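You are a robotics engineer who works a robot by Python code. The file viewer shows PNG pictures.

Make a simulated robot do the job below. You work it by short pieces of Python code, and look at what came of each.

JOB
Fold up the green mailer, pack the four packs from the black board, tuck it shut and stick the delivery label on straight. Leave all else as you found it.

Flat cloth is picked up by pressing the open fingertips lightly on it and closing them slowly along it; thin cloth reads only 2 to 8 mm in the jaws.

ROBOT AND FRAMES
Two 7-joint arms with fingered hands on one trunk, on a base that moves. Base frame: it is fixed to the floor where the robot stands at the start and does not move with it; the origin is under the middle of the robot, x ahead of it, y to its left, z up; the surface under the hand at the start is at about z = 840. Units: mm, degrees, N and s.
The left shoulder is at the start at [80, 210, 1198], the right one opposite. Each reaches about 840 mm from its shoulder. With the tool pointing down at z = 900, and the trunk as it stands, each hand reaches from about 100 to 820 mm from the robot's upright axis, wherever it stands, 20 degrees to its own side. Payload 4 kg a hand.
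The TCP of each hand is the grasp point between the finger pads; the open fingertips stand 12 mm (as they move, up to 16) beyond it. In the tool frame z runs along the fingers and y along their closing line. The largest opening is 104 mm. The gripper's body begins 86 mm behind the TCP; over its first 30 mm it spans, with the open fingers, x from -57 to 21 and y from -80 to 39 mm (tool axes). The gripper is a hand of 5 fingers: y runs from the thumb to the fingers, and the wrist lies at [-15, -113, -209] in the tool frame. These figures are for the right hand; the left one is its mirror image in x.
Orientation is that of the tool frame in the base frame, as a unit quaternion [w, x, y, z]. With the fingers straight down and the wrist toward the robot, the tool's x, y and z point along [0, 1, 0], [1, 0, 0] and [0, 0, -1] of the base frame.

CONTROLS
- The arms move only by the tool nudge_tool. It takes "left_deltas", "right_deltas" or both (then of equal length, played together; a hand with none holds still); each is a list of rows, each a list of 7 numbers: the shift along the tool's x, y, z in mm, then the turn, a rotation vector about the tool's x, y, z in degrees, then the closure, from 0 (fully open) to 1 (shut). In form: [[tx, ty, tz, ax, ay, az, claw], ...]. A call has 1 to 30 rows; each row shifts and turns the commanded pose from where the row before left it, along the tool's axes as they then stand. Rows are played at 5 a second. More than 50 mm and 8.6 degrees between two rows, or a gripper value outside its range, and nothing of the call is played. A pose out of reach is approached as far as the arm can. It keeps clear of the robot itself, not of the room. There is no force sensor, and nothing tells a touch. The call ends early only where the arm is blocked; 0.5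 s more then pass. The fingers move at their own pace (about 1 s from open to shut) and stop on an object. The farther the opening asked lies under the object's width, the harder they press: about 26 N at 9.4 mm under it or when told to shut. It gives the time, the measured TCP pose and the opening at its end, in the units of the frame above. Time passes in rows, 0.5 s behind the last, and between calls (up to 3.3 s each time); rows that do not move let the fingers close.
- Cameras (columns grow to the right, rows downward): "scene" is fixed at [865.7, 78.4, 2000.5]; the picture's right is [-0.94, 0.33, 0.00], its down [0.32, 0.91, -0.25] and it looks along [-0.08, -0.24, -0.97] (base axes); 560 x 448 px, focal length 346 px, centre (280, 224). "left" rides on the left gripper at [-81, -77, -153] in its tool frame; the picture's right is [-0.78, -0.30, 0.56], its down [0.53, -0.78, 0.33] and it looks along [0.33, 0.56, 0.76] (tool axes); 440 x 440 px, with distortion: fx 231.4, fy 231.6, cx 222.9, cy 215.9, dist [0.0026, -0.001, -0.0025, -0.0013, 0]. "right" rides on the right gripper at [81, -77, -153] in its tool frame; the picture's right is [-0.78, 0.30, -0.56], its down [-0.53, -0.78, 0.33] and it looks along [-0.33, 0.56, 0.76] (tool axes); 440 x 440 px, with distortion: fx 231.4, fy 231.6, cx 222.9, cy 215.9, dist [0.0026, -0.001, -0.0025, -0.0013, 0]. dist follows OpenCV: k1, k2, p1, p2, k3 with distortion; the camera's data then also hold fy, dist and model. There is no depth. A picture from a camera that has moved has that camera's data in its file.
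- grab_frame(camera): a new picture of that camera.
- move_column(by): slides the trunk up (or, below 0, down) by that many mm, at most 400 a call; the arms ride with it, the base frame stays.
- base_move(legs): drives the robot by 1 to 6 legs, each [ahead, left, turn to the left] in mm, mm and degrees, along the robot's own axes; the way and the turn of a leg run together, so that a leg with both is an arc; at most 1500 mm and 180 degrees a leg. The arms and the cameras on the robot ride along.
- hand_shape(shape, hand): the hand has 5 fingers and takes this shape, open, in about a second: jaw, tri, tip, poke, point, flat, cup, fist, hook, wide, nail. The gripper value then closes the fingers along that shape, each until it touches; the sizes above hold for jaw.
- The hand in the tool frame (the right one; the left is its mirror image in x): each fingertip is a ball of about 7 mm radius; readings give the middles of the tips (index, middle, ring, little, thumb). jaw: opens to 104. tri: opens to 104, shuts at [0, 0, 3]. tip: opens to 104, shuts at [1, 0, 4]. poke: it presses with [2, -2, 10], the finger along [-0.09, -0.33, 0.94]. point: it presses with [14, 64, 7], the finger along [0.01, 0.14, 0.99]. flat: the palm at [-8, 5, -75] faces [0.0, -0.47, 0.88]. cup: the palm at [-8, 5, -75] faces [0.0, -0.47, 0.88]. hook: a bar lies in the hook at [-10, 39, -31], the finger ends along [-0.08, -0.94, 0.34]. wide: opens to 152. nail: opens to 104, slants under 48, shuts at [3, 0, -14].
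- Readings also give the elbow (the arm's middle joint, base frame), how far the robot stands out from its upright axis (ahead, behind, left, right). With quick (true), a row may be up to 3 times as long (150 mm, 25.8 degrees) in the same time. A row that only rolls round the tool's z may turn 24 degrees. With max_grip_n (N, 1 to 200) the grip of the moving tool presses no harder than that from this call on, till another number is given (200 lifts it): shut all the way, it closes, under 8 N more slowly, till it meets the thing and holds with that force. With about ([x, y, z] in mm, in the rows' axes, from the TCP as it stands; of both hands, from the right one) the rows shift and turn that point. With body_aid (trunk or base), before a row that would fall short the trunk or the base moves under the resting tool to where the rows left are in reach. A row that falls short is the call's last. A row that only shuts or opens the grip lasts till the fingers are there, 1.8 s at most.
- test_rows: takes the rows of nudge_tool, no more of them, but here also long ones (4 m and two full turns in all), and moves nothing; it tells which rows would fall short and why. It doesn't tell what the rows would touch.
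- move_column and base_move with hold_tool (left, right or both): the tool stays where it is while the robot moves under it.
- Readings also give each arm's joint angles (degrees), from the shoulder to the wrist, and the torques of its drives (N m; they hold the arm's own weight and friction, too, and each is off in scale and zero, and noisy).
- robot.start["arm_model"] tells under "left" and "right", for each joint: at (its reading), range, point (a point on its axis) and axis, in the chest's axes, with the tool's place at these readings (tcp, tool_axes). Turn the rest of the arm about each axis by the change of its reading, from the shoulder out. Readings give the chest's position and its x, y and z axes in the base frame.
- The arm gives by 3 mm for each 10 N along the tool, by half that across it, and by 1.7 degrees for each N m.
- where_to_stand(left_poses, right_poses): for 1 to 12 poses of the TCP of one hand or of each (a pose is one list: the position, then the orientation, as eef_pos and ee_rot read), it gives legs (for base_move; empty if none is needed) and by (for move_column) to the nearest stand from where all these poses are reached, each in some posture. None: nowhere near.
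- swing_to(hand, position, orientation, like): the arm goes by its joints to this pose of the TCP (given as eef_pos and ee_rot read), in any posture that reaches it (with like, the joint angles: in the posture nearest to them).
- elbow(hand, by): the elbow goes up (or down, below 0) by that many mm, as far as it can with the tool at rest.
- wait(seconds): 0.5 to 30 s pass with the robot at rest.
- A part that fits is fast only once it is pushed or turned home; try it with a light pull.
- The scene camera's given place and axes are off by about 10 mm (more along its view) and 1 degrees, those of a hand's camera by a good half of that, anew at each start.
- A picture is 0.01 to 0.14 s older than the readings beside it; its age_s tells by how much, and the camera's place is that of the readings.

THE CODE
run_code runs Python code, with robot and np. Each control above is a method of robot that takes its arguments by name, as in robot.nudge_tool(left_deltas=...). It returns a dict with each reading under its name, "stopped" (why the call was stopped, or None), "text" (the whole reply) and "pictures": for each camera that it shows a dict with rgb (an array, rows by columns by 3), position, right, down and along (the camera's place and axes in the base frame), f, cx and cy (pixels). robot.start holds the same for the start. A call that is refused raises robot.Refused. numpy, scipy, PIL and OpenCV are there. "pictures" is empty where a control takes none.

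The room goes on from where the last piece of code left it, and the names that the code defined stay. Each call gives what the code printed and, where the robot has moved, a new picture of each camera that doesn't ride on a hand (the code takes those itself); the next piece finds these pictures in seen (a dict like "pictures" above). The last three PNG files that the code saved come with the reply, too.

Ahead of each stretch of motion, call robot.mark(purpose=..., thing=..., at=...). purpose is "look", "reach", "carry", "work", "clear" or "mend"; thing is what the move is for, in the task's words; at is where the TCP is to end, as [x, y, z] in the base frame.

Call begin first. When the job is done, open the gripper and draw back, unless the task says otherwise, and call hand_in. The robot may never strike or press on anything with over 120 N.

Request:
begin()

```text
The code runs in /workdir/runs/start0.
clock: 0.0
left_eef_pos: [407.9, 282.4, 980.4]
left_ee_rot: [-0.001, 0.707, 0.707, -0.001]
left_finger_gap: 103.7
left_shape: jaw
left_fingertips: [[-5.9, 58.0, 4.1], [11.6, 59.4, 4.3], [27.9, 60.0, 0.2], [42.1, 57.3, -19.6], [0.3, -59.3, 2.0]]
left_joint angles: [30.5, 24.4, -8.8, 127.7, 18.1, -115.2, -8.2]
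left_joint torques: [-0.71, 7.22, 0.94, 2.37, 0.03, 0.59, 0.0]
left_elbow: [169.7, 265.1, 917.6]
right_eef_pos: [524.0, -184.7, 990.8]
right_ee_rot: [-0.001, 0.707, 0.707, -0.001]
right_finger_gap: 103.7
right_shape: jaw
right_fingertips: [[5.6, 58.0, 2.3], [-11.4, 59.3, 3.7], [-28.7, 59.0, 0.9], [-42.7, 57.3, -18.9], [-0.4, -58.7, 1.7]]
right_joint angles: [3.7, 37.7, -6.6, 106.1, 2.4, -106.4, 4.3]
right_joint torques: [0.13, 10.38, 0.09, 3.85, -0.11, 0.84, -0.13]
right_elbow: [248.1, -222.7, 947.7]
trunk travel left (down, up): [-573.0, 267.0]
robot x, y, heading: [-4.3, 7.6, 0.3]
stands out: [601.0, 270.0, 346.0, 278.0]
chest position: [3.3, 0.0, 1198.2]
chest axes: [[1.0, 0.0, -0.0023], [0.0, 1.0, -0.0003], [0.0023, 0.0003, 1.0]]
at 0 s; pictures: scene
```

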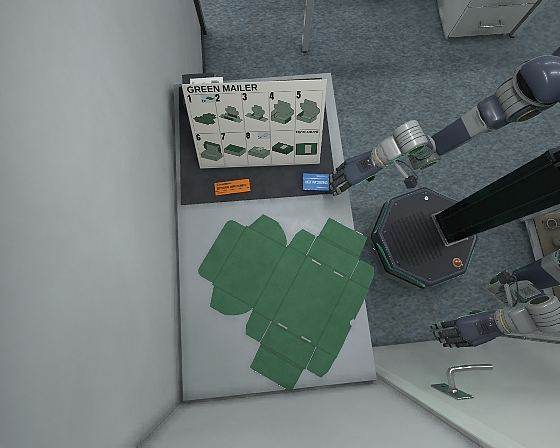

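```python
import numpy as np, cv2, json
from PIL import Image
print(robot.start.keys())
for k,v in robot.start.items():
    if k not in ('pictures','text'): print(k, v)
s=robot.start['pictures']['scene']
print({k:v for k,v in s.items() if k!='rgb'})
im=Image.fromarray(s['rgb'])
im.crop((170,60,390,230)).resize((1320,1020),Image.LANCZOS).save('a.png')
for c in ['left','right']:
    r=robot.grab_frame(camera=c)
    p=r['pictures'][c]
    print({k:v for k,v in p.items() if k!='rgb'})
    Image.fromarray(p['rgb']).resize((880,880),Image.LANCZOS).save(c+'.png')
```

```text
dict_keys(['stopped', 'text', 'clock', 'left_eef_pos', 'left_ee_rot', 'left_finger_gap', 'left_shape', 'left_fingertips', 'left_joint angles', 'left_joint torques', 'left_elbow', 'right_eef_pos', 'right_ee_rot', 'right_finger_gap', 'right_shape', 'right_fingertips', 'right_joint angles', 'right_joint torques', 'right_elbow', 'trunk travel left (down, up)', 'robot x, y, heading', 'stands out', 'chest position', 'chest axes', 'pictures', 'arm_model'])
stopped None
clock 0.0
left_eef_pos [407.9, 282.4, 980.4]
left_ee_rot [-0.001, 0.707, 0.707, -0.001]
left_finger_gap 103.7
left_shape jaw
left_fingertips [[-5.9, 58.0, 4.1], [11.6, 59.4, 4.3], [27.9, 60.0, 0.2], [42.1, 57.3, -19.6], [0.3, -59.3, 2.0]]
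left_joint angles [30.5, 24.4, -8.8, 127.7, 18.1, -115.2, -8.2]
left_joint torques [-0.71, 7.22, 0.94, 2.37, 0.03, 0.59, 0.0]
left_elbow [169.7, 265.1, 917.6]
right_eef_pos [524.0, -184.7, 990.8]
right_ee_rot [-0.001, 0.707, 0.707, -0.001]
right_finger_gap 103.7
right_shape jaw
right_fingertips [[5.6, 58.0, 2.3], [-11.4, 59.3, 3.7], [-28.7, 59.0, 0.9], [-42.7, 57.3, -18.9], [-0.4, -58.7, 1.7]]
right_joint angles [3.7, 37.7, -6.6, 106.1, 2.4, -106.4, 4.3]
right_joint torques [0.13, 10.38, 0.09, 3.85, -0.11, 0.84, -0.13]
right_elbow [248.1, -222.7, 947.7]
trunk travel left (down, up) [-573.0, 267.0]
robot x, y, heading [-4.3, 7.6, 0.3]
stands out [601.0, 270.0, 346.0, 278.0]
chest position [3.3, 0.0, 1198.2]
chest axes [[1.0, 0.0, -0.0023], [0.0, 1.0, -0.0003], [0.0023, 0.0003, 1.0]]
arm_model {'left': {'at': [30.48, 24.37, -8.77, 127.71, 18.05, -115.23, -8.22], 'range': [[-107.0, 107.0], [-66.0, 124.0], [-147.0, 147.0], [2.0, 147.0], [-164.0, 164.0], [-115.0, 115.0], [-172.0, 172.0]], 'point': [[77.1, 209.6, 70.3], [77.2, 209.7, 0.3], [109.4, 228.5, -81.6], [167.5, 266.0, -280.9], [195.1, 271.1, -186.9], [288.0, 297.4, -7.2], [330.4, 297.5, -63.0]], 'axis': [[-0.0023, -0.0003, 1.0], [0.5072, -0.8618, 0.0009], [-0.3577, -0.2096, 0.91], [0.3818, -0.9222, -0.0623], [-0.4554, -0.129, -0.8809], [0.1138, -0.9898, 0.0862], [-0.6046, -0.0002, 0.7965]], 'slides': [False, False, False, False, False, False, False], 'tcp': [402.2, 282.5, -216.0], 'tool_axes': [[0.0, 1.0, 0.0002], [1.0, 0.0, 0.0035], [0.0035, 0.0002, -1.0]]}, 'right': {'at': [3.7, 37.67, -6.56, 106.06, 2.4, -106.44, 4.3], 'range': [[-107.0, 107.0], [-66.0, 124.0], [-147.0, 147.0], [2.0, 147.0], [-164.0, 164.0], [-115.0, 115.0], [-172.0, 172.0]], 'point': [[77.1, -210.4, 70.2], [77.2, -210.3, 0.2], [132.3, -213.9, -70.9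], [244.9, -223.4, -249.0], [285.5, -216.1, -160.0], [405.9, -201.5, 3.9], [448.3, -201.5, -51.8]], 'axis': [[0.0023, 0.0003, -1.0], [-0.0645, -0.9979, -0.0004], [0.6116, -0.0392, -0.7902], [0.026, -0.9972, 0.0696], [0.5906, 0.0715, 0.8038], [0.0598, -0.9972, 0.0448], [0.6047, 0.0005, -0.7965]], 'slides': [False, False, False, False, False, False, False], 'tcp': [520.2, -186.4, -204.9], 'tool_axes': [[-0.0001, 1.0, 0.0006], [1.0, 0.0001, 0.0036], [0.0036, 0.0006, -1.0]]}}
{'position': array([ 865.7,   78.4, 2000.5]), 'right': array([-0.9441,  0.3296,  0.    ]), 'down': array([ 0.319 ,  0.9138, -0.2513]), 'along': array([-0.0828, -0.2373, -0.9679]), 'f': 346.0, 'cx': 280.0, 'cy': 224.0, 'age_s': 0.052}
{'position': array([ 330.7,  201.3, 1133.5]), 'right': array([-0.2956, -0.7769, -0.556 ]), 'down': array([-0.7771,  0.534 , -0.3331]), 'along': array([ 0.5557,  0.3336, -0.7616]), 'f': 231.4, 'cx': 222.9, 'cy': 215.9, 'fy': 231.6, 'dist': array([ 0.0026, -0.001 , -0.0025, -0.0013,  0.    ]), 'model': 'radial', 'age_s': 0.033}
{'position': array([ 447.4, -103.7, 1144.3]), 'right': array([ 0.2956, -0.7769,  0.5559]), 'down': array([-0.7784, -0.5331, -0.3311]), 'along': array([ 0.5537, -0.3349, -0.7624]), 'f': 231.4, 'cx': 222.9, 'cy': 215.9, 'fy': 231.6, 'dist': array([ 0.0026, -0.001 , -0.0025, -0.0013,  0.    ]), 'model': 'radial', 'age_s': 0.046}
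at 0 s; pictures: a.png, left.png, right.png
```

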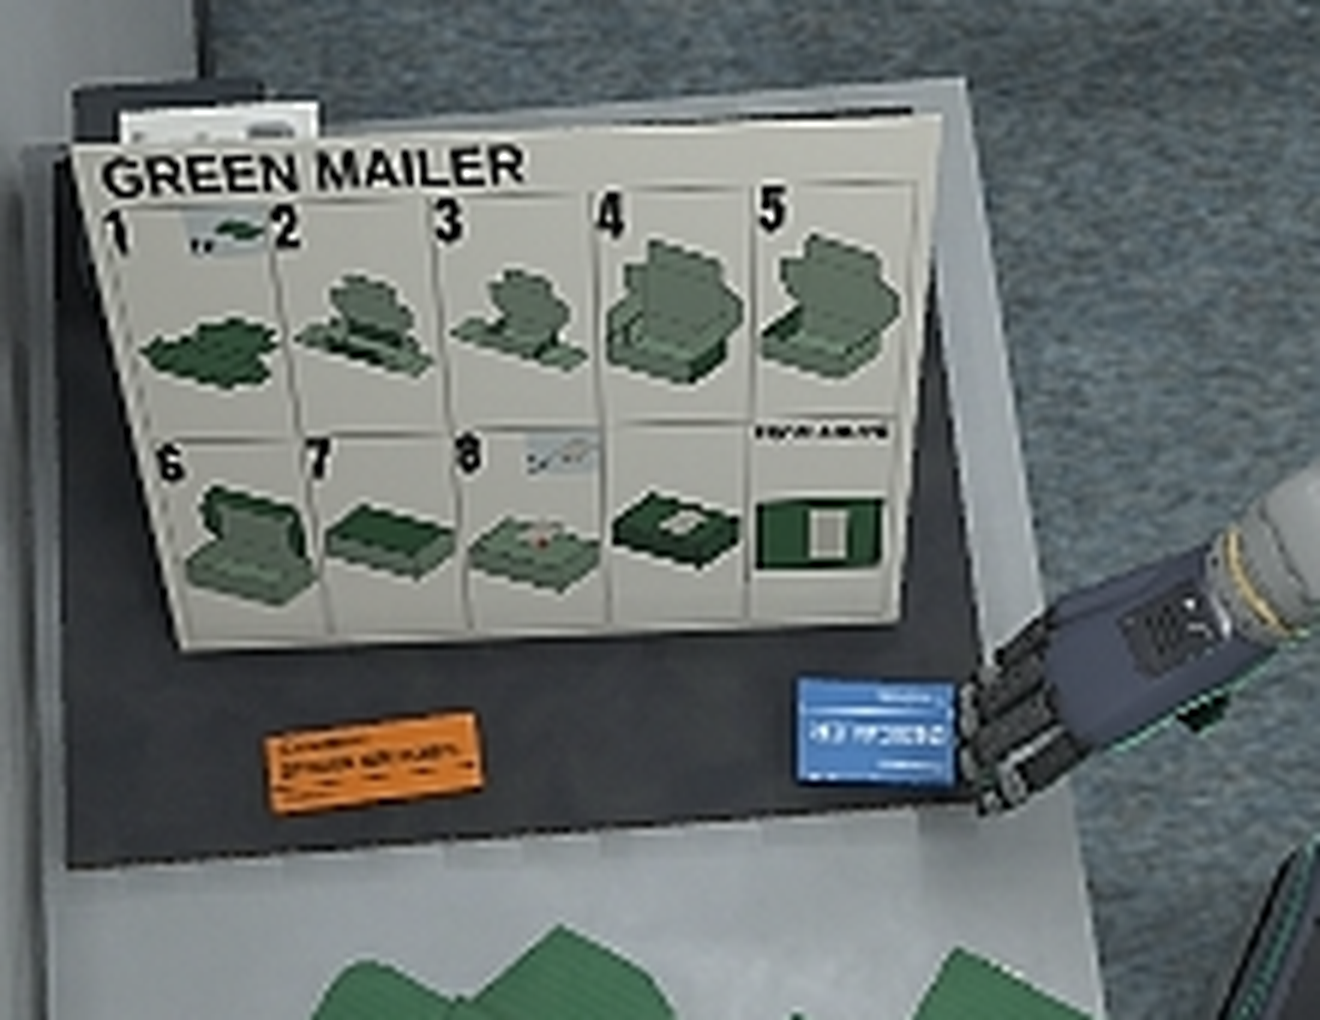

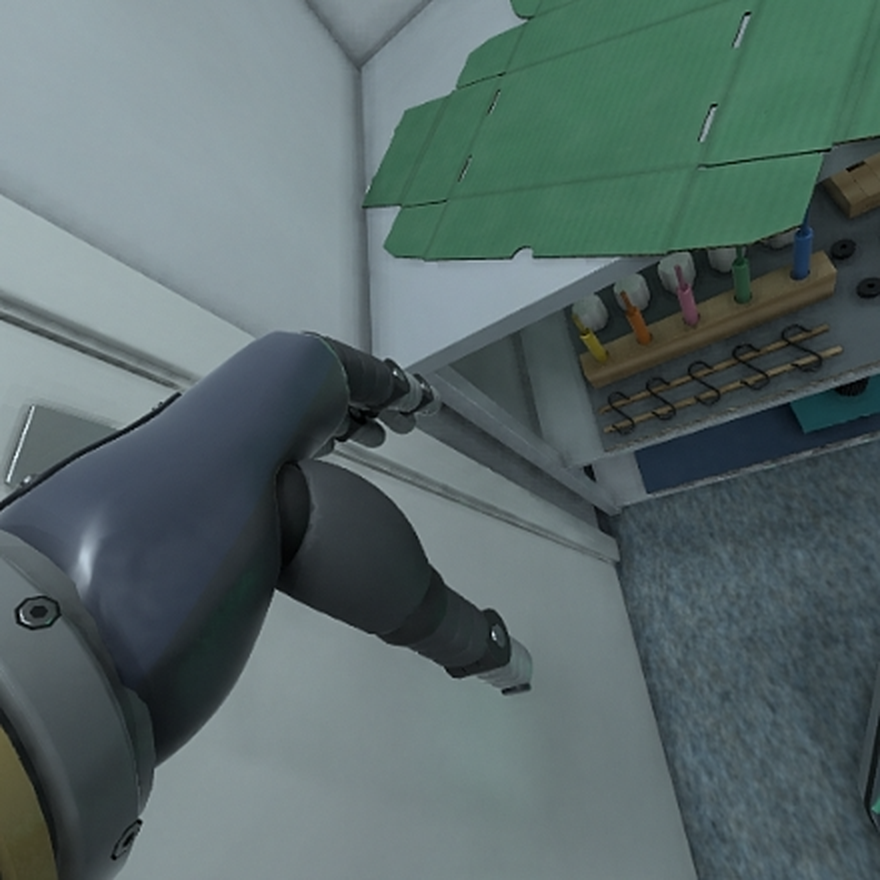

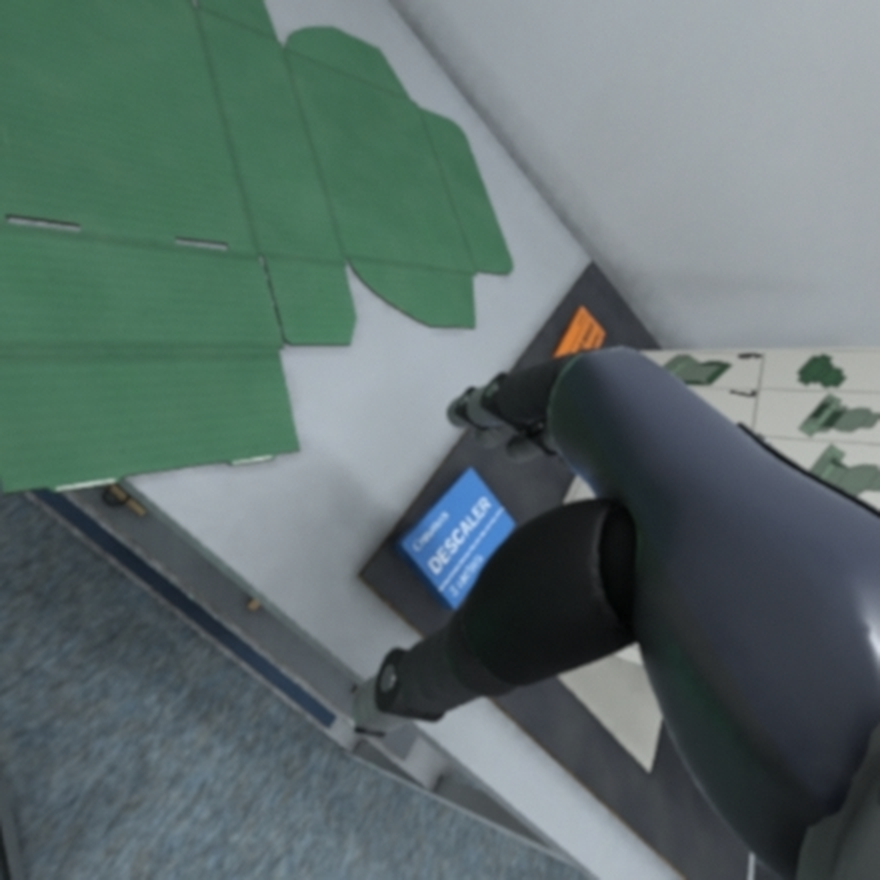

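```python
def grab(c,n=1):
    ps=[robot.grab_frame(camera=c)['pictures'][c] for i in range(n)]
    p=dict(ps[-1]); p['rgb']=np.mean([q['rgb'].astype(float) for q in ps],0).round().astype(np.uint8)
    return p
def proj(p,P):
    P=np.asarray(P,float); d=P-p['position']
    z=d@p['along']; x=d@p['right']/z; y=d@p['down']/z
    if 'dist' in p and p.get('dist') is not None:
        k1,k2,p1,p2,k3=p['dist']; r2=x*x+y*y
        f=1+k1*r2+k2*r2*r2+k3*r2**3
        x,y=x*f+2*p1*x*y+p2*(r2+2*x*x), y*f+p1*(r2+2*y*y)+2*p2*x*y
    return np.stack([p['f']*x+p['cx'],p.get('fy',p['f'])*y+p['cy']],-1)
def ray(p,u,v):
    x=(u-p['cx'])/p['f']; y=(v-p['cy'])/p.get('fy',p['f'])
    if p.get('dist') is not None:
        k1,k2,p1,p2,k3=p['dist']; x0,y0=x,y
        for i in range(8):
            r2=x*x+y*y; f=1+k1*r2+k2*r2*r2
            x,y=(x0-(2*p1*x*y+p2*(r2+2*x*x)))/f,(y0-(p1*(r2+2*y*y)+2*p2*x*y))/f
    d=p['along']+x*p['right']+y*p['down']
    return d/np.linalg.norm(d)
def onz(p,u,v,z):
    d=ray(p,u,v); return p['position']+d*(z-p['position'][2])/d[2]
def tri(obs):
    A=np.zeros((3,3));b=np.zeros(3)
    for p,u,v in obs:
        d=ray(p,u,v);M=np.eye(3)-np.outer(d,d);A+=M;b+=M@p['position']
    X=np.linalg.solve(A,b)
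    return X,[np.round(proj(p,X)-[u,v],1).tolist() for p,u,v in obs]
def rect(p,z,x0,x1,y0,y1,s=1.5,grid=50,name=None):
    # up = +x, left = +y
    xs=np.arange(x1,x0,-1/s); ys=np.arange(y1,y0,-1/s)
    X,Y=np.meshgrid(xs,ys,indexing='ij'); P=np.stack([X,Y,np.full_like(X,z)],-1)
    uv=proj(p,P).astype(np.float32)
    o=cv2.remap(p['rgb'],uv[...,0],uv[...,1],cv2.INTER_CUBIC)
    o[((P-p['position'])@p['along'])<10]=0
    o=np.ascontiguousarray(o)
    if grid:
        for x in np.arange(np.ceil(x0/grid)*grid,x1,grid):
            r=int((x1-x)*s); cv2.putText(o,str(int(x)),(2,r+4),0,0.45,(255,255,0),1)
            for y in np.arange(np.ceil(y0/grid)*grid,y1,grid):
                c=int((y1-y)*s); cv2.drawMarker(o,(c,r),(255,0,0),cv2.MARKER_CROSS,5,1)
        for y in np.arange(np.ceil(y0/grid)*grid,y1,grid):
            c=int((y1-y)*s); cv2.putText(o,str(int(y)),(c-14,12),0,0.45,(255,255,0),1)
    if name: Image.fromarray(o).save(name)
    return o
S0=grab('scene',12); L0=grab('left',4); R0=grab('right',4)
rect(S0,840,350,1250,-900,500,1.0,50,'a.png')
Image.fromarray(S0['rgb']).crop((175,70,345,180)).resize((1530,990),Image.BICUBIC).save('b.png')
Image.fromarray(S0['rgb']).resize((1400,1120),Image.BICUBIC).save('c.png')
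```

```text
at 0 s; pictures: a.png, b.png, c.png
```

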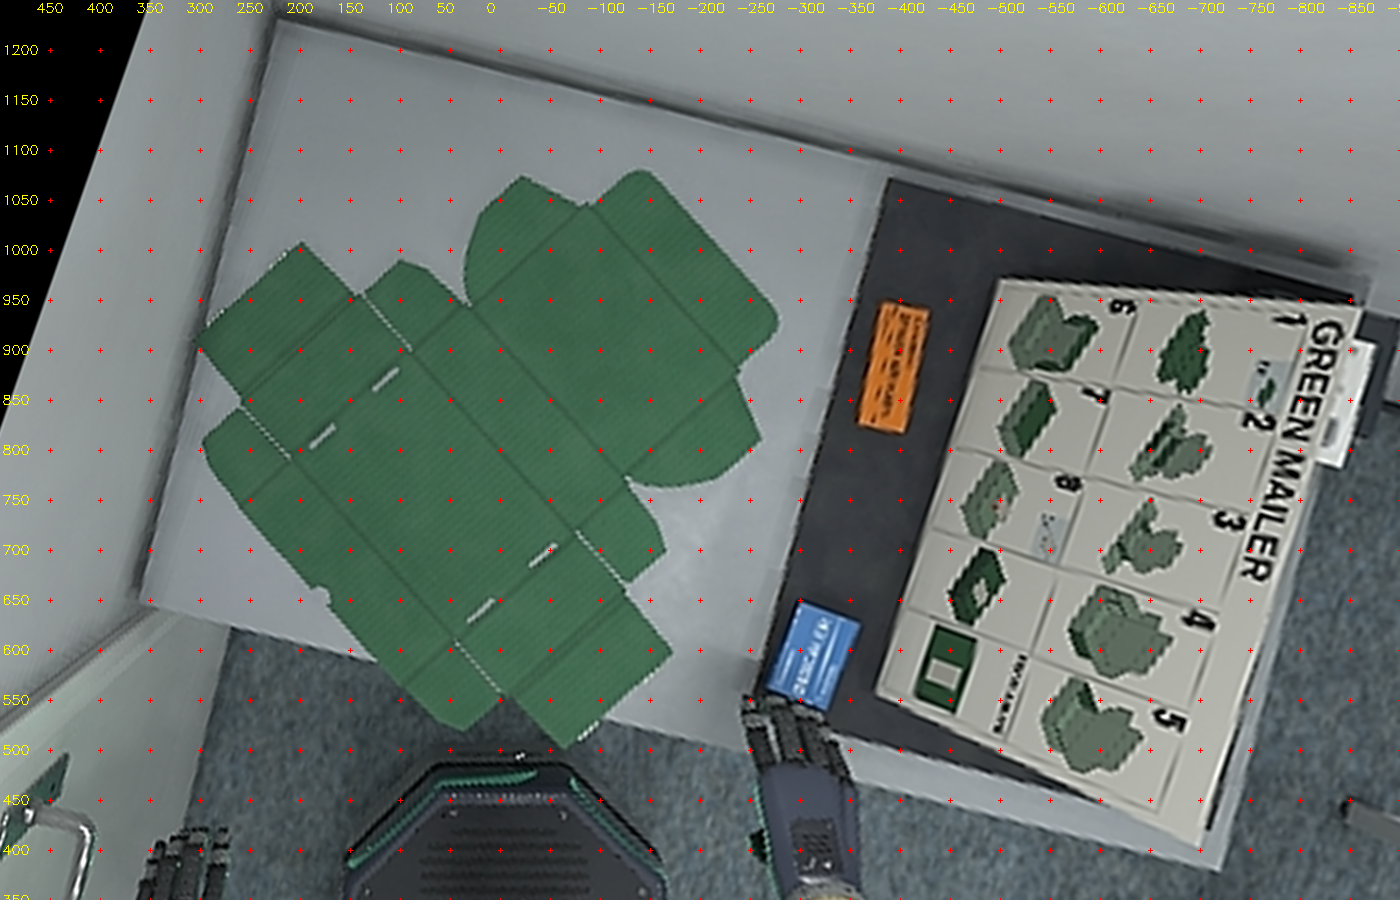

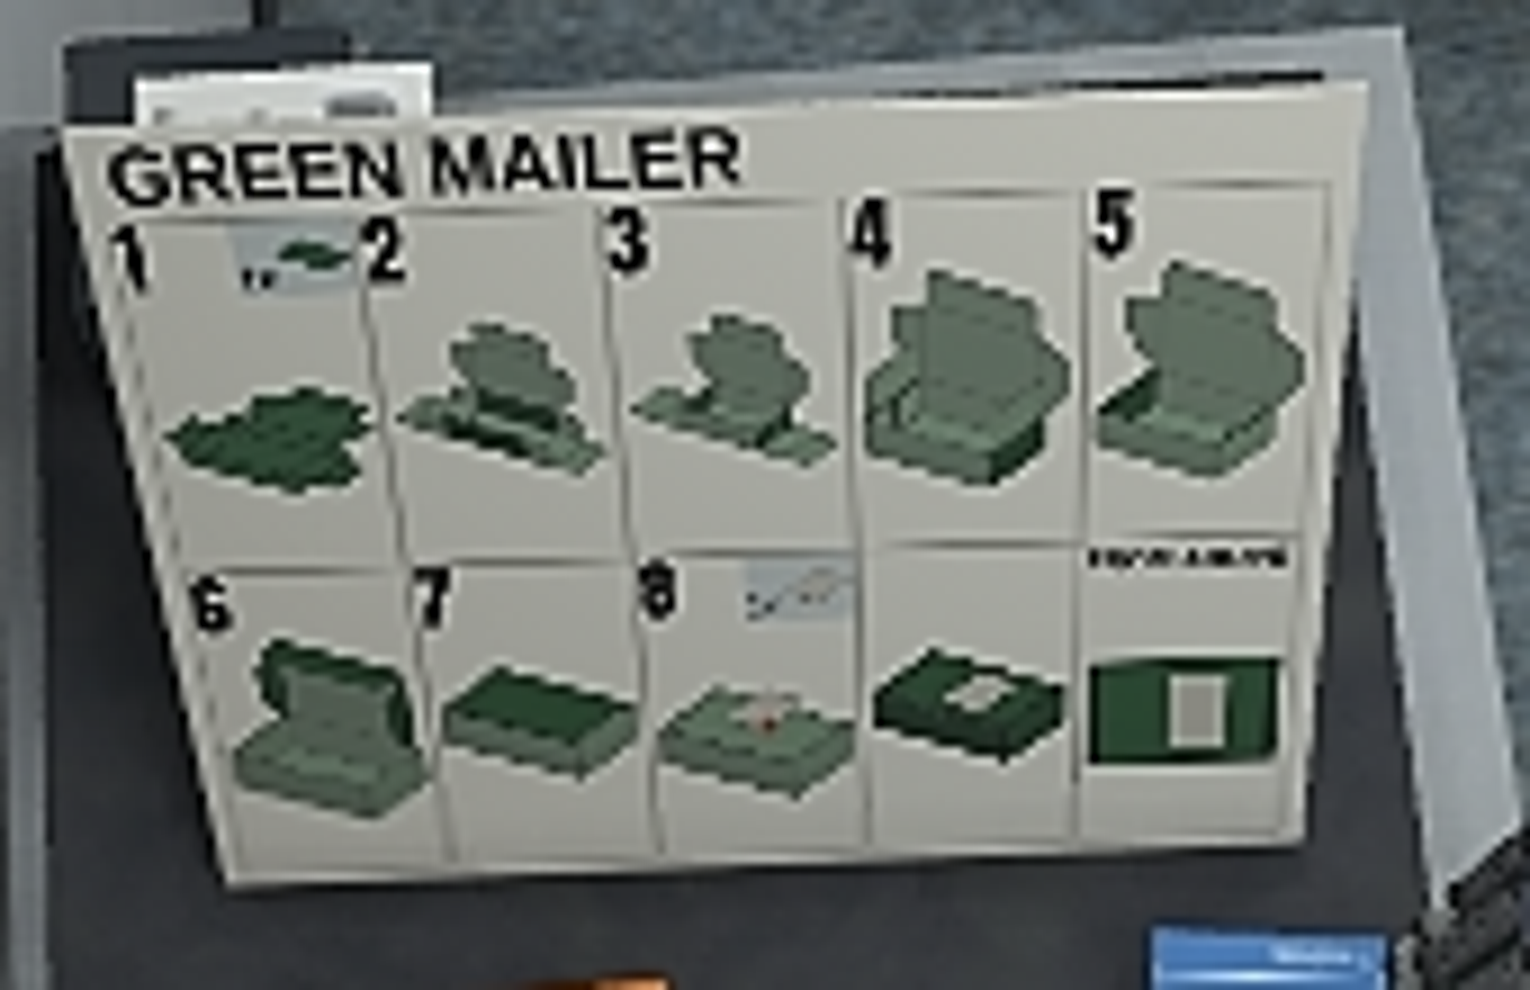

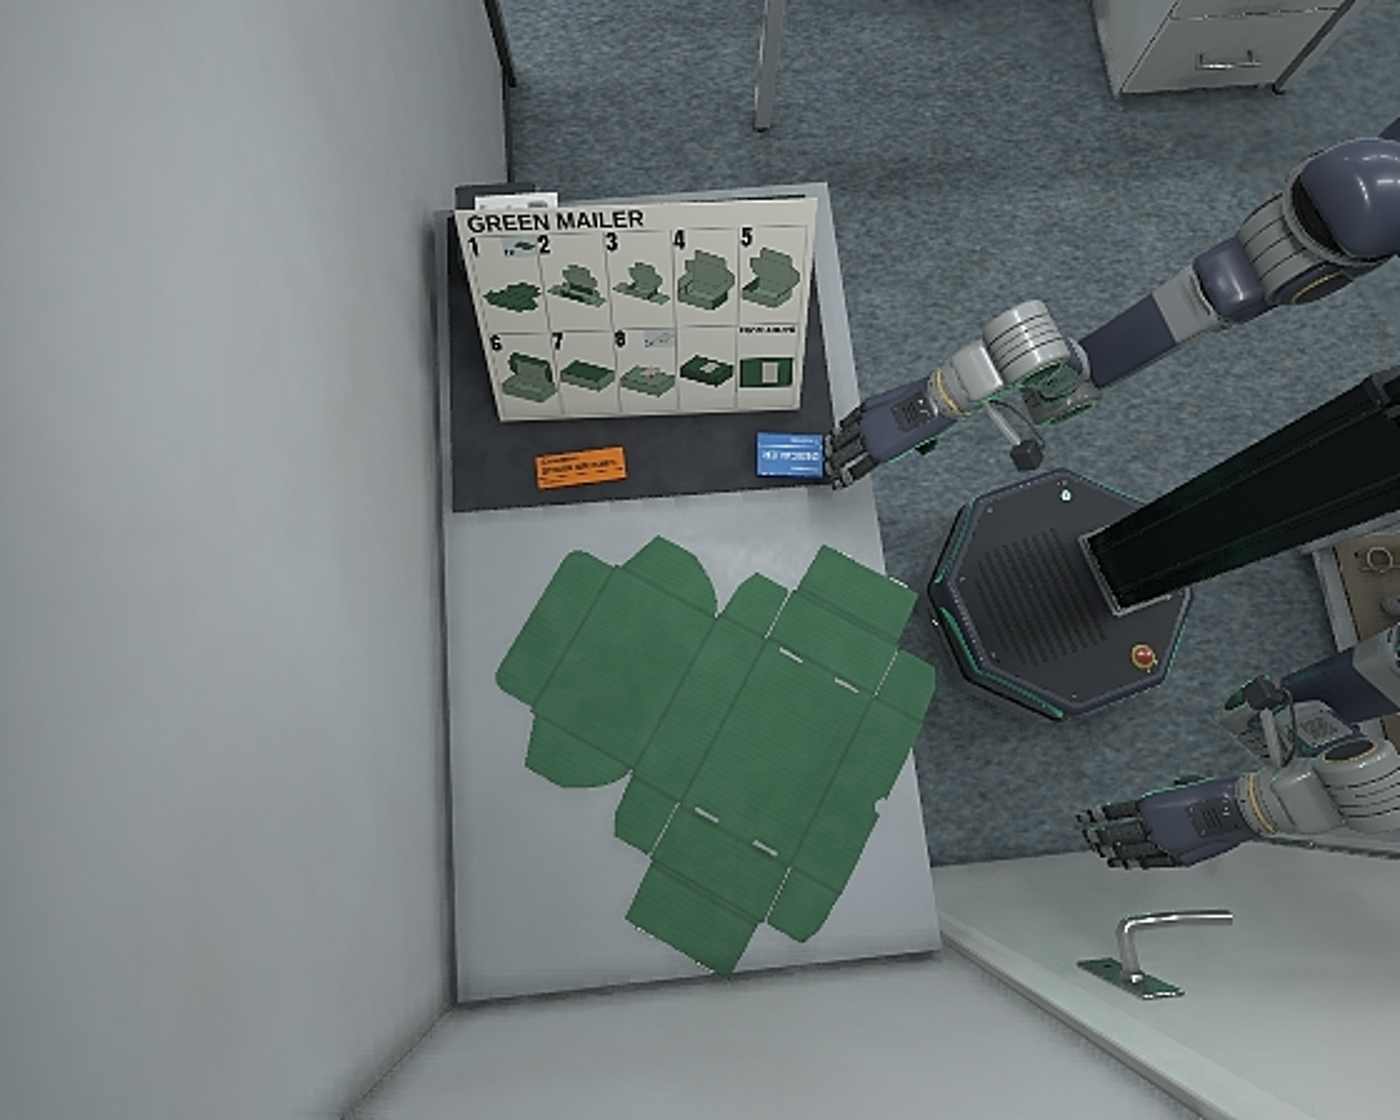

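```python
rect(L0,840,400,1150,-350,400,1.4,50,'a.png')
rect(R0,840,400,1150,-600,400,1.4,50,'b.png')
rect(S0,840,400,1150,-350,400,1.4,50,'c.png')
```

```text
at 0 s; pictures: a.png, b.png, c.png
```

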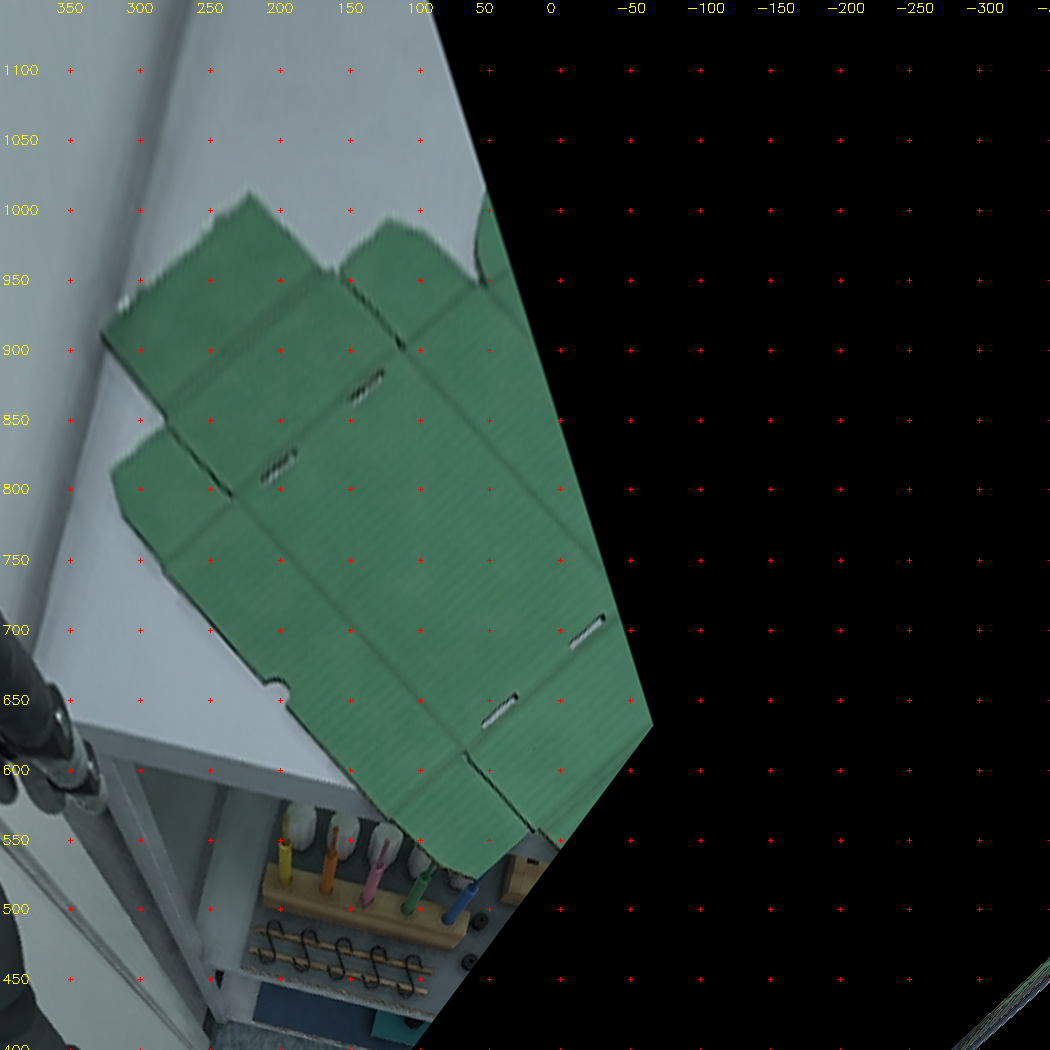

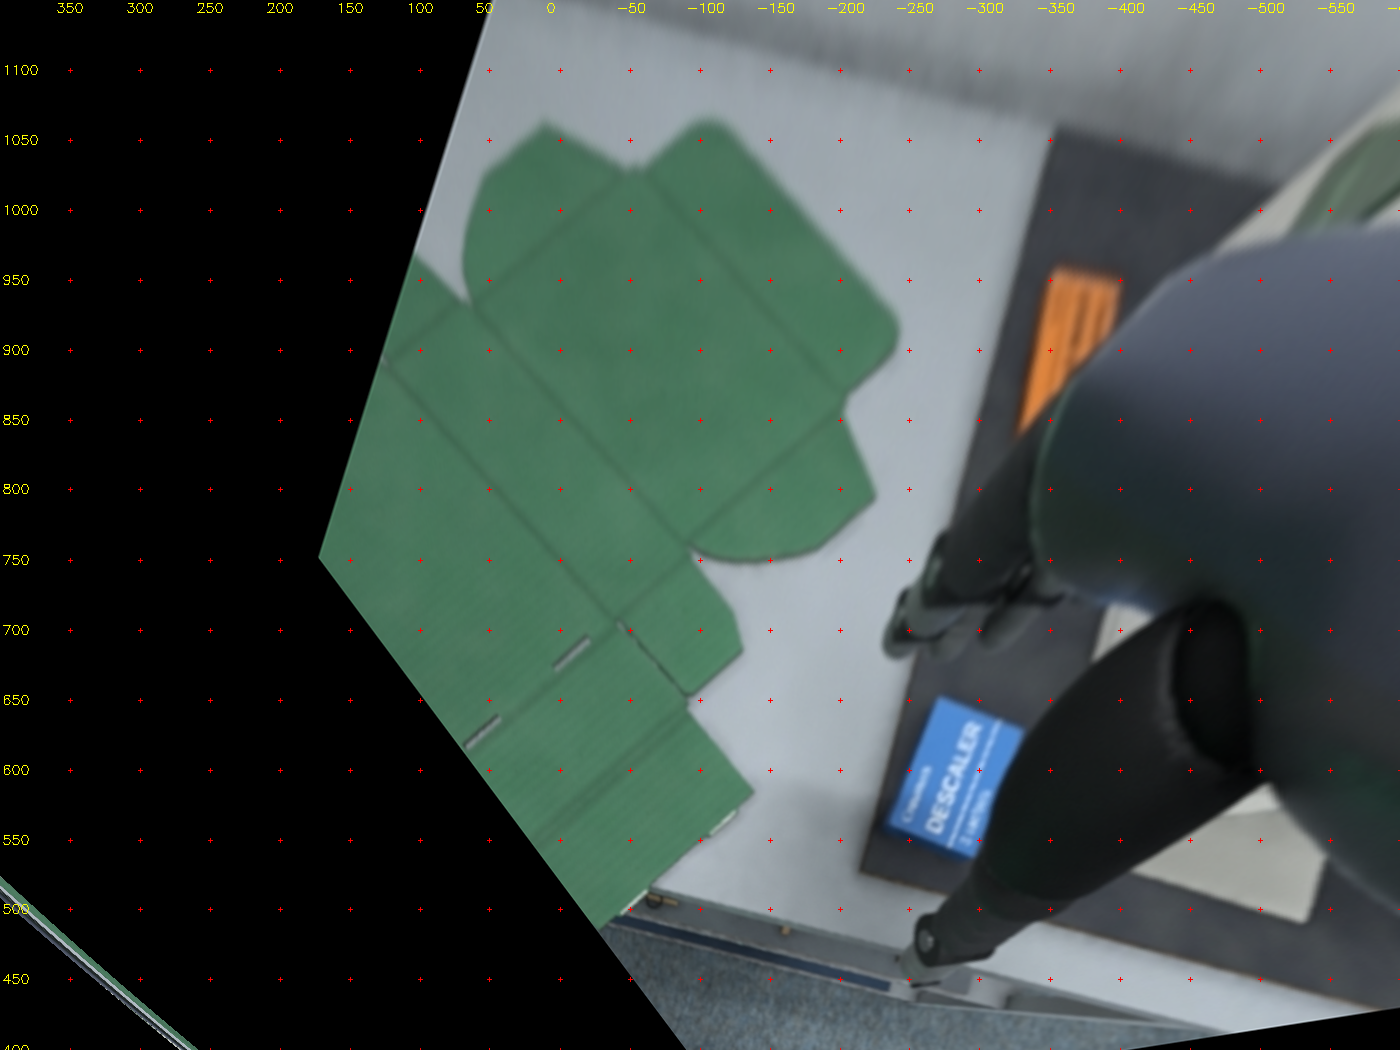

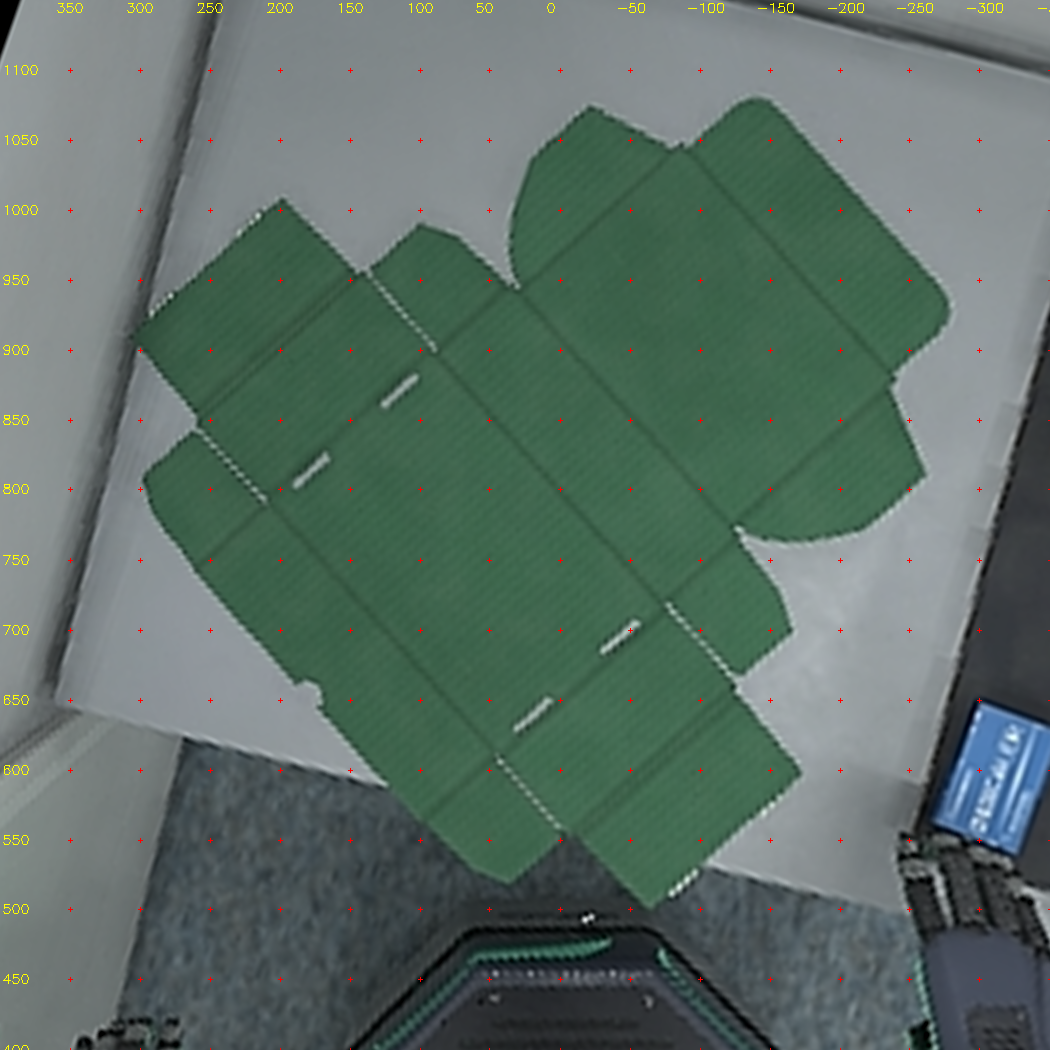

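```python
def zoom(p,u0,v0,u1,v1,s,name=None,step=10,gamma=1.0,lines=None,pts=None):
    rgb=p['rgb']
    W=int((u1-u0)*s);H=int((v1-v0)*s)
    M=np.array([[s,0,-u0*s],[0,s,-v0*s]],float)
    o=cv2.warpAffine(rgb,M,(W,H),flags=cv2.INTER_CUBIC)
    if gamma!=1: o=(255*(o/255.)**gamma).astype(np.uint8)
    o=np.ascontiguousarray(o)
    if step:
        for u in range(int(np.ceil(u0/step)*step),int(u1),step):
            c=int((u-u0)*s); cv2.line(o,(c,0),(c,6),(255,255,0),1); cv2.putText(o,str(u),(c-12,18),0,0.4,(255,255,0),1)
        for v in range(int(np.ceil(v0/step)*step),int(v1),step):
            r=int((v-v0)*s); cv2.line(o,(0,r),(6,r),(255,255,0),1); cv2.putText(o,str(v),(8,r+4),0,0.4,(255,255,0),1)
    if lines:
        for L,col in lines:
            L=np.asarray(L,float)
            if L.shape[1]==3:
                Q=np.concatenate([np.linspace(L[i],L[i+1],6) for i in range(len(L)-1)])
                ok=((Q-p['position'])@p['along'])>15
                q=proj(p,Q)
            else: q=L; ok=np.ones(len(L),bool)
            q=(q-[u0,v0])*s
            for i in range(len(q)-1):
                if ok[i] and ok[i+1] and np.abs(q[i:i+2]).max()<1e4:
                    cv2.line(o,tuple((q[i]*16).astype(int).tolist()),tuple((q[i+1]*16).astype(int).tolist()),col,1,cv2.LINE_AA,4)
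    if pts:
        for P,r,col in pts:
            P=np.asarray(P,float); z=(P-p['position'])@p['along']
            if z<15: continue
            q=(proj(p,P)-[u0,v0])*s
            if np.abs(q).max()<1e4: cv2.circle(o,tuple((q*16).astype(int).tolist()),int(max(2,r*p['f']/z*s)*16),col,1,cv2.LINE_AA,4)
    if name: Image.fromarray(o).save(name)
    return o
zoom(S0,190,205,385,400,6,'a.png',gamma=0.75)
zoom(L0,170,0,440,150,5.5,'b.png',gamma=0.8)
zoom(R0,0,0,280,260,5,'c.png',gamma=0.8)
```

```text
at 0 s; pictures: a.png, b.png, c.png
```

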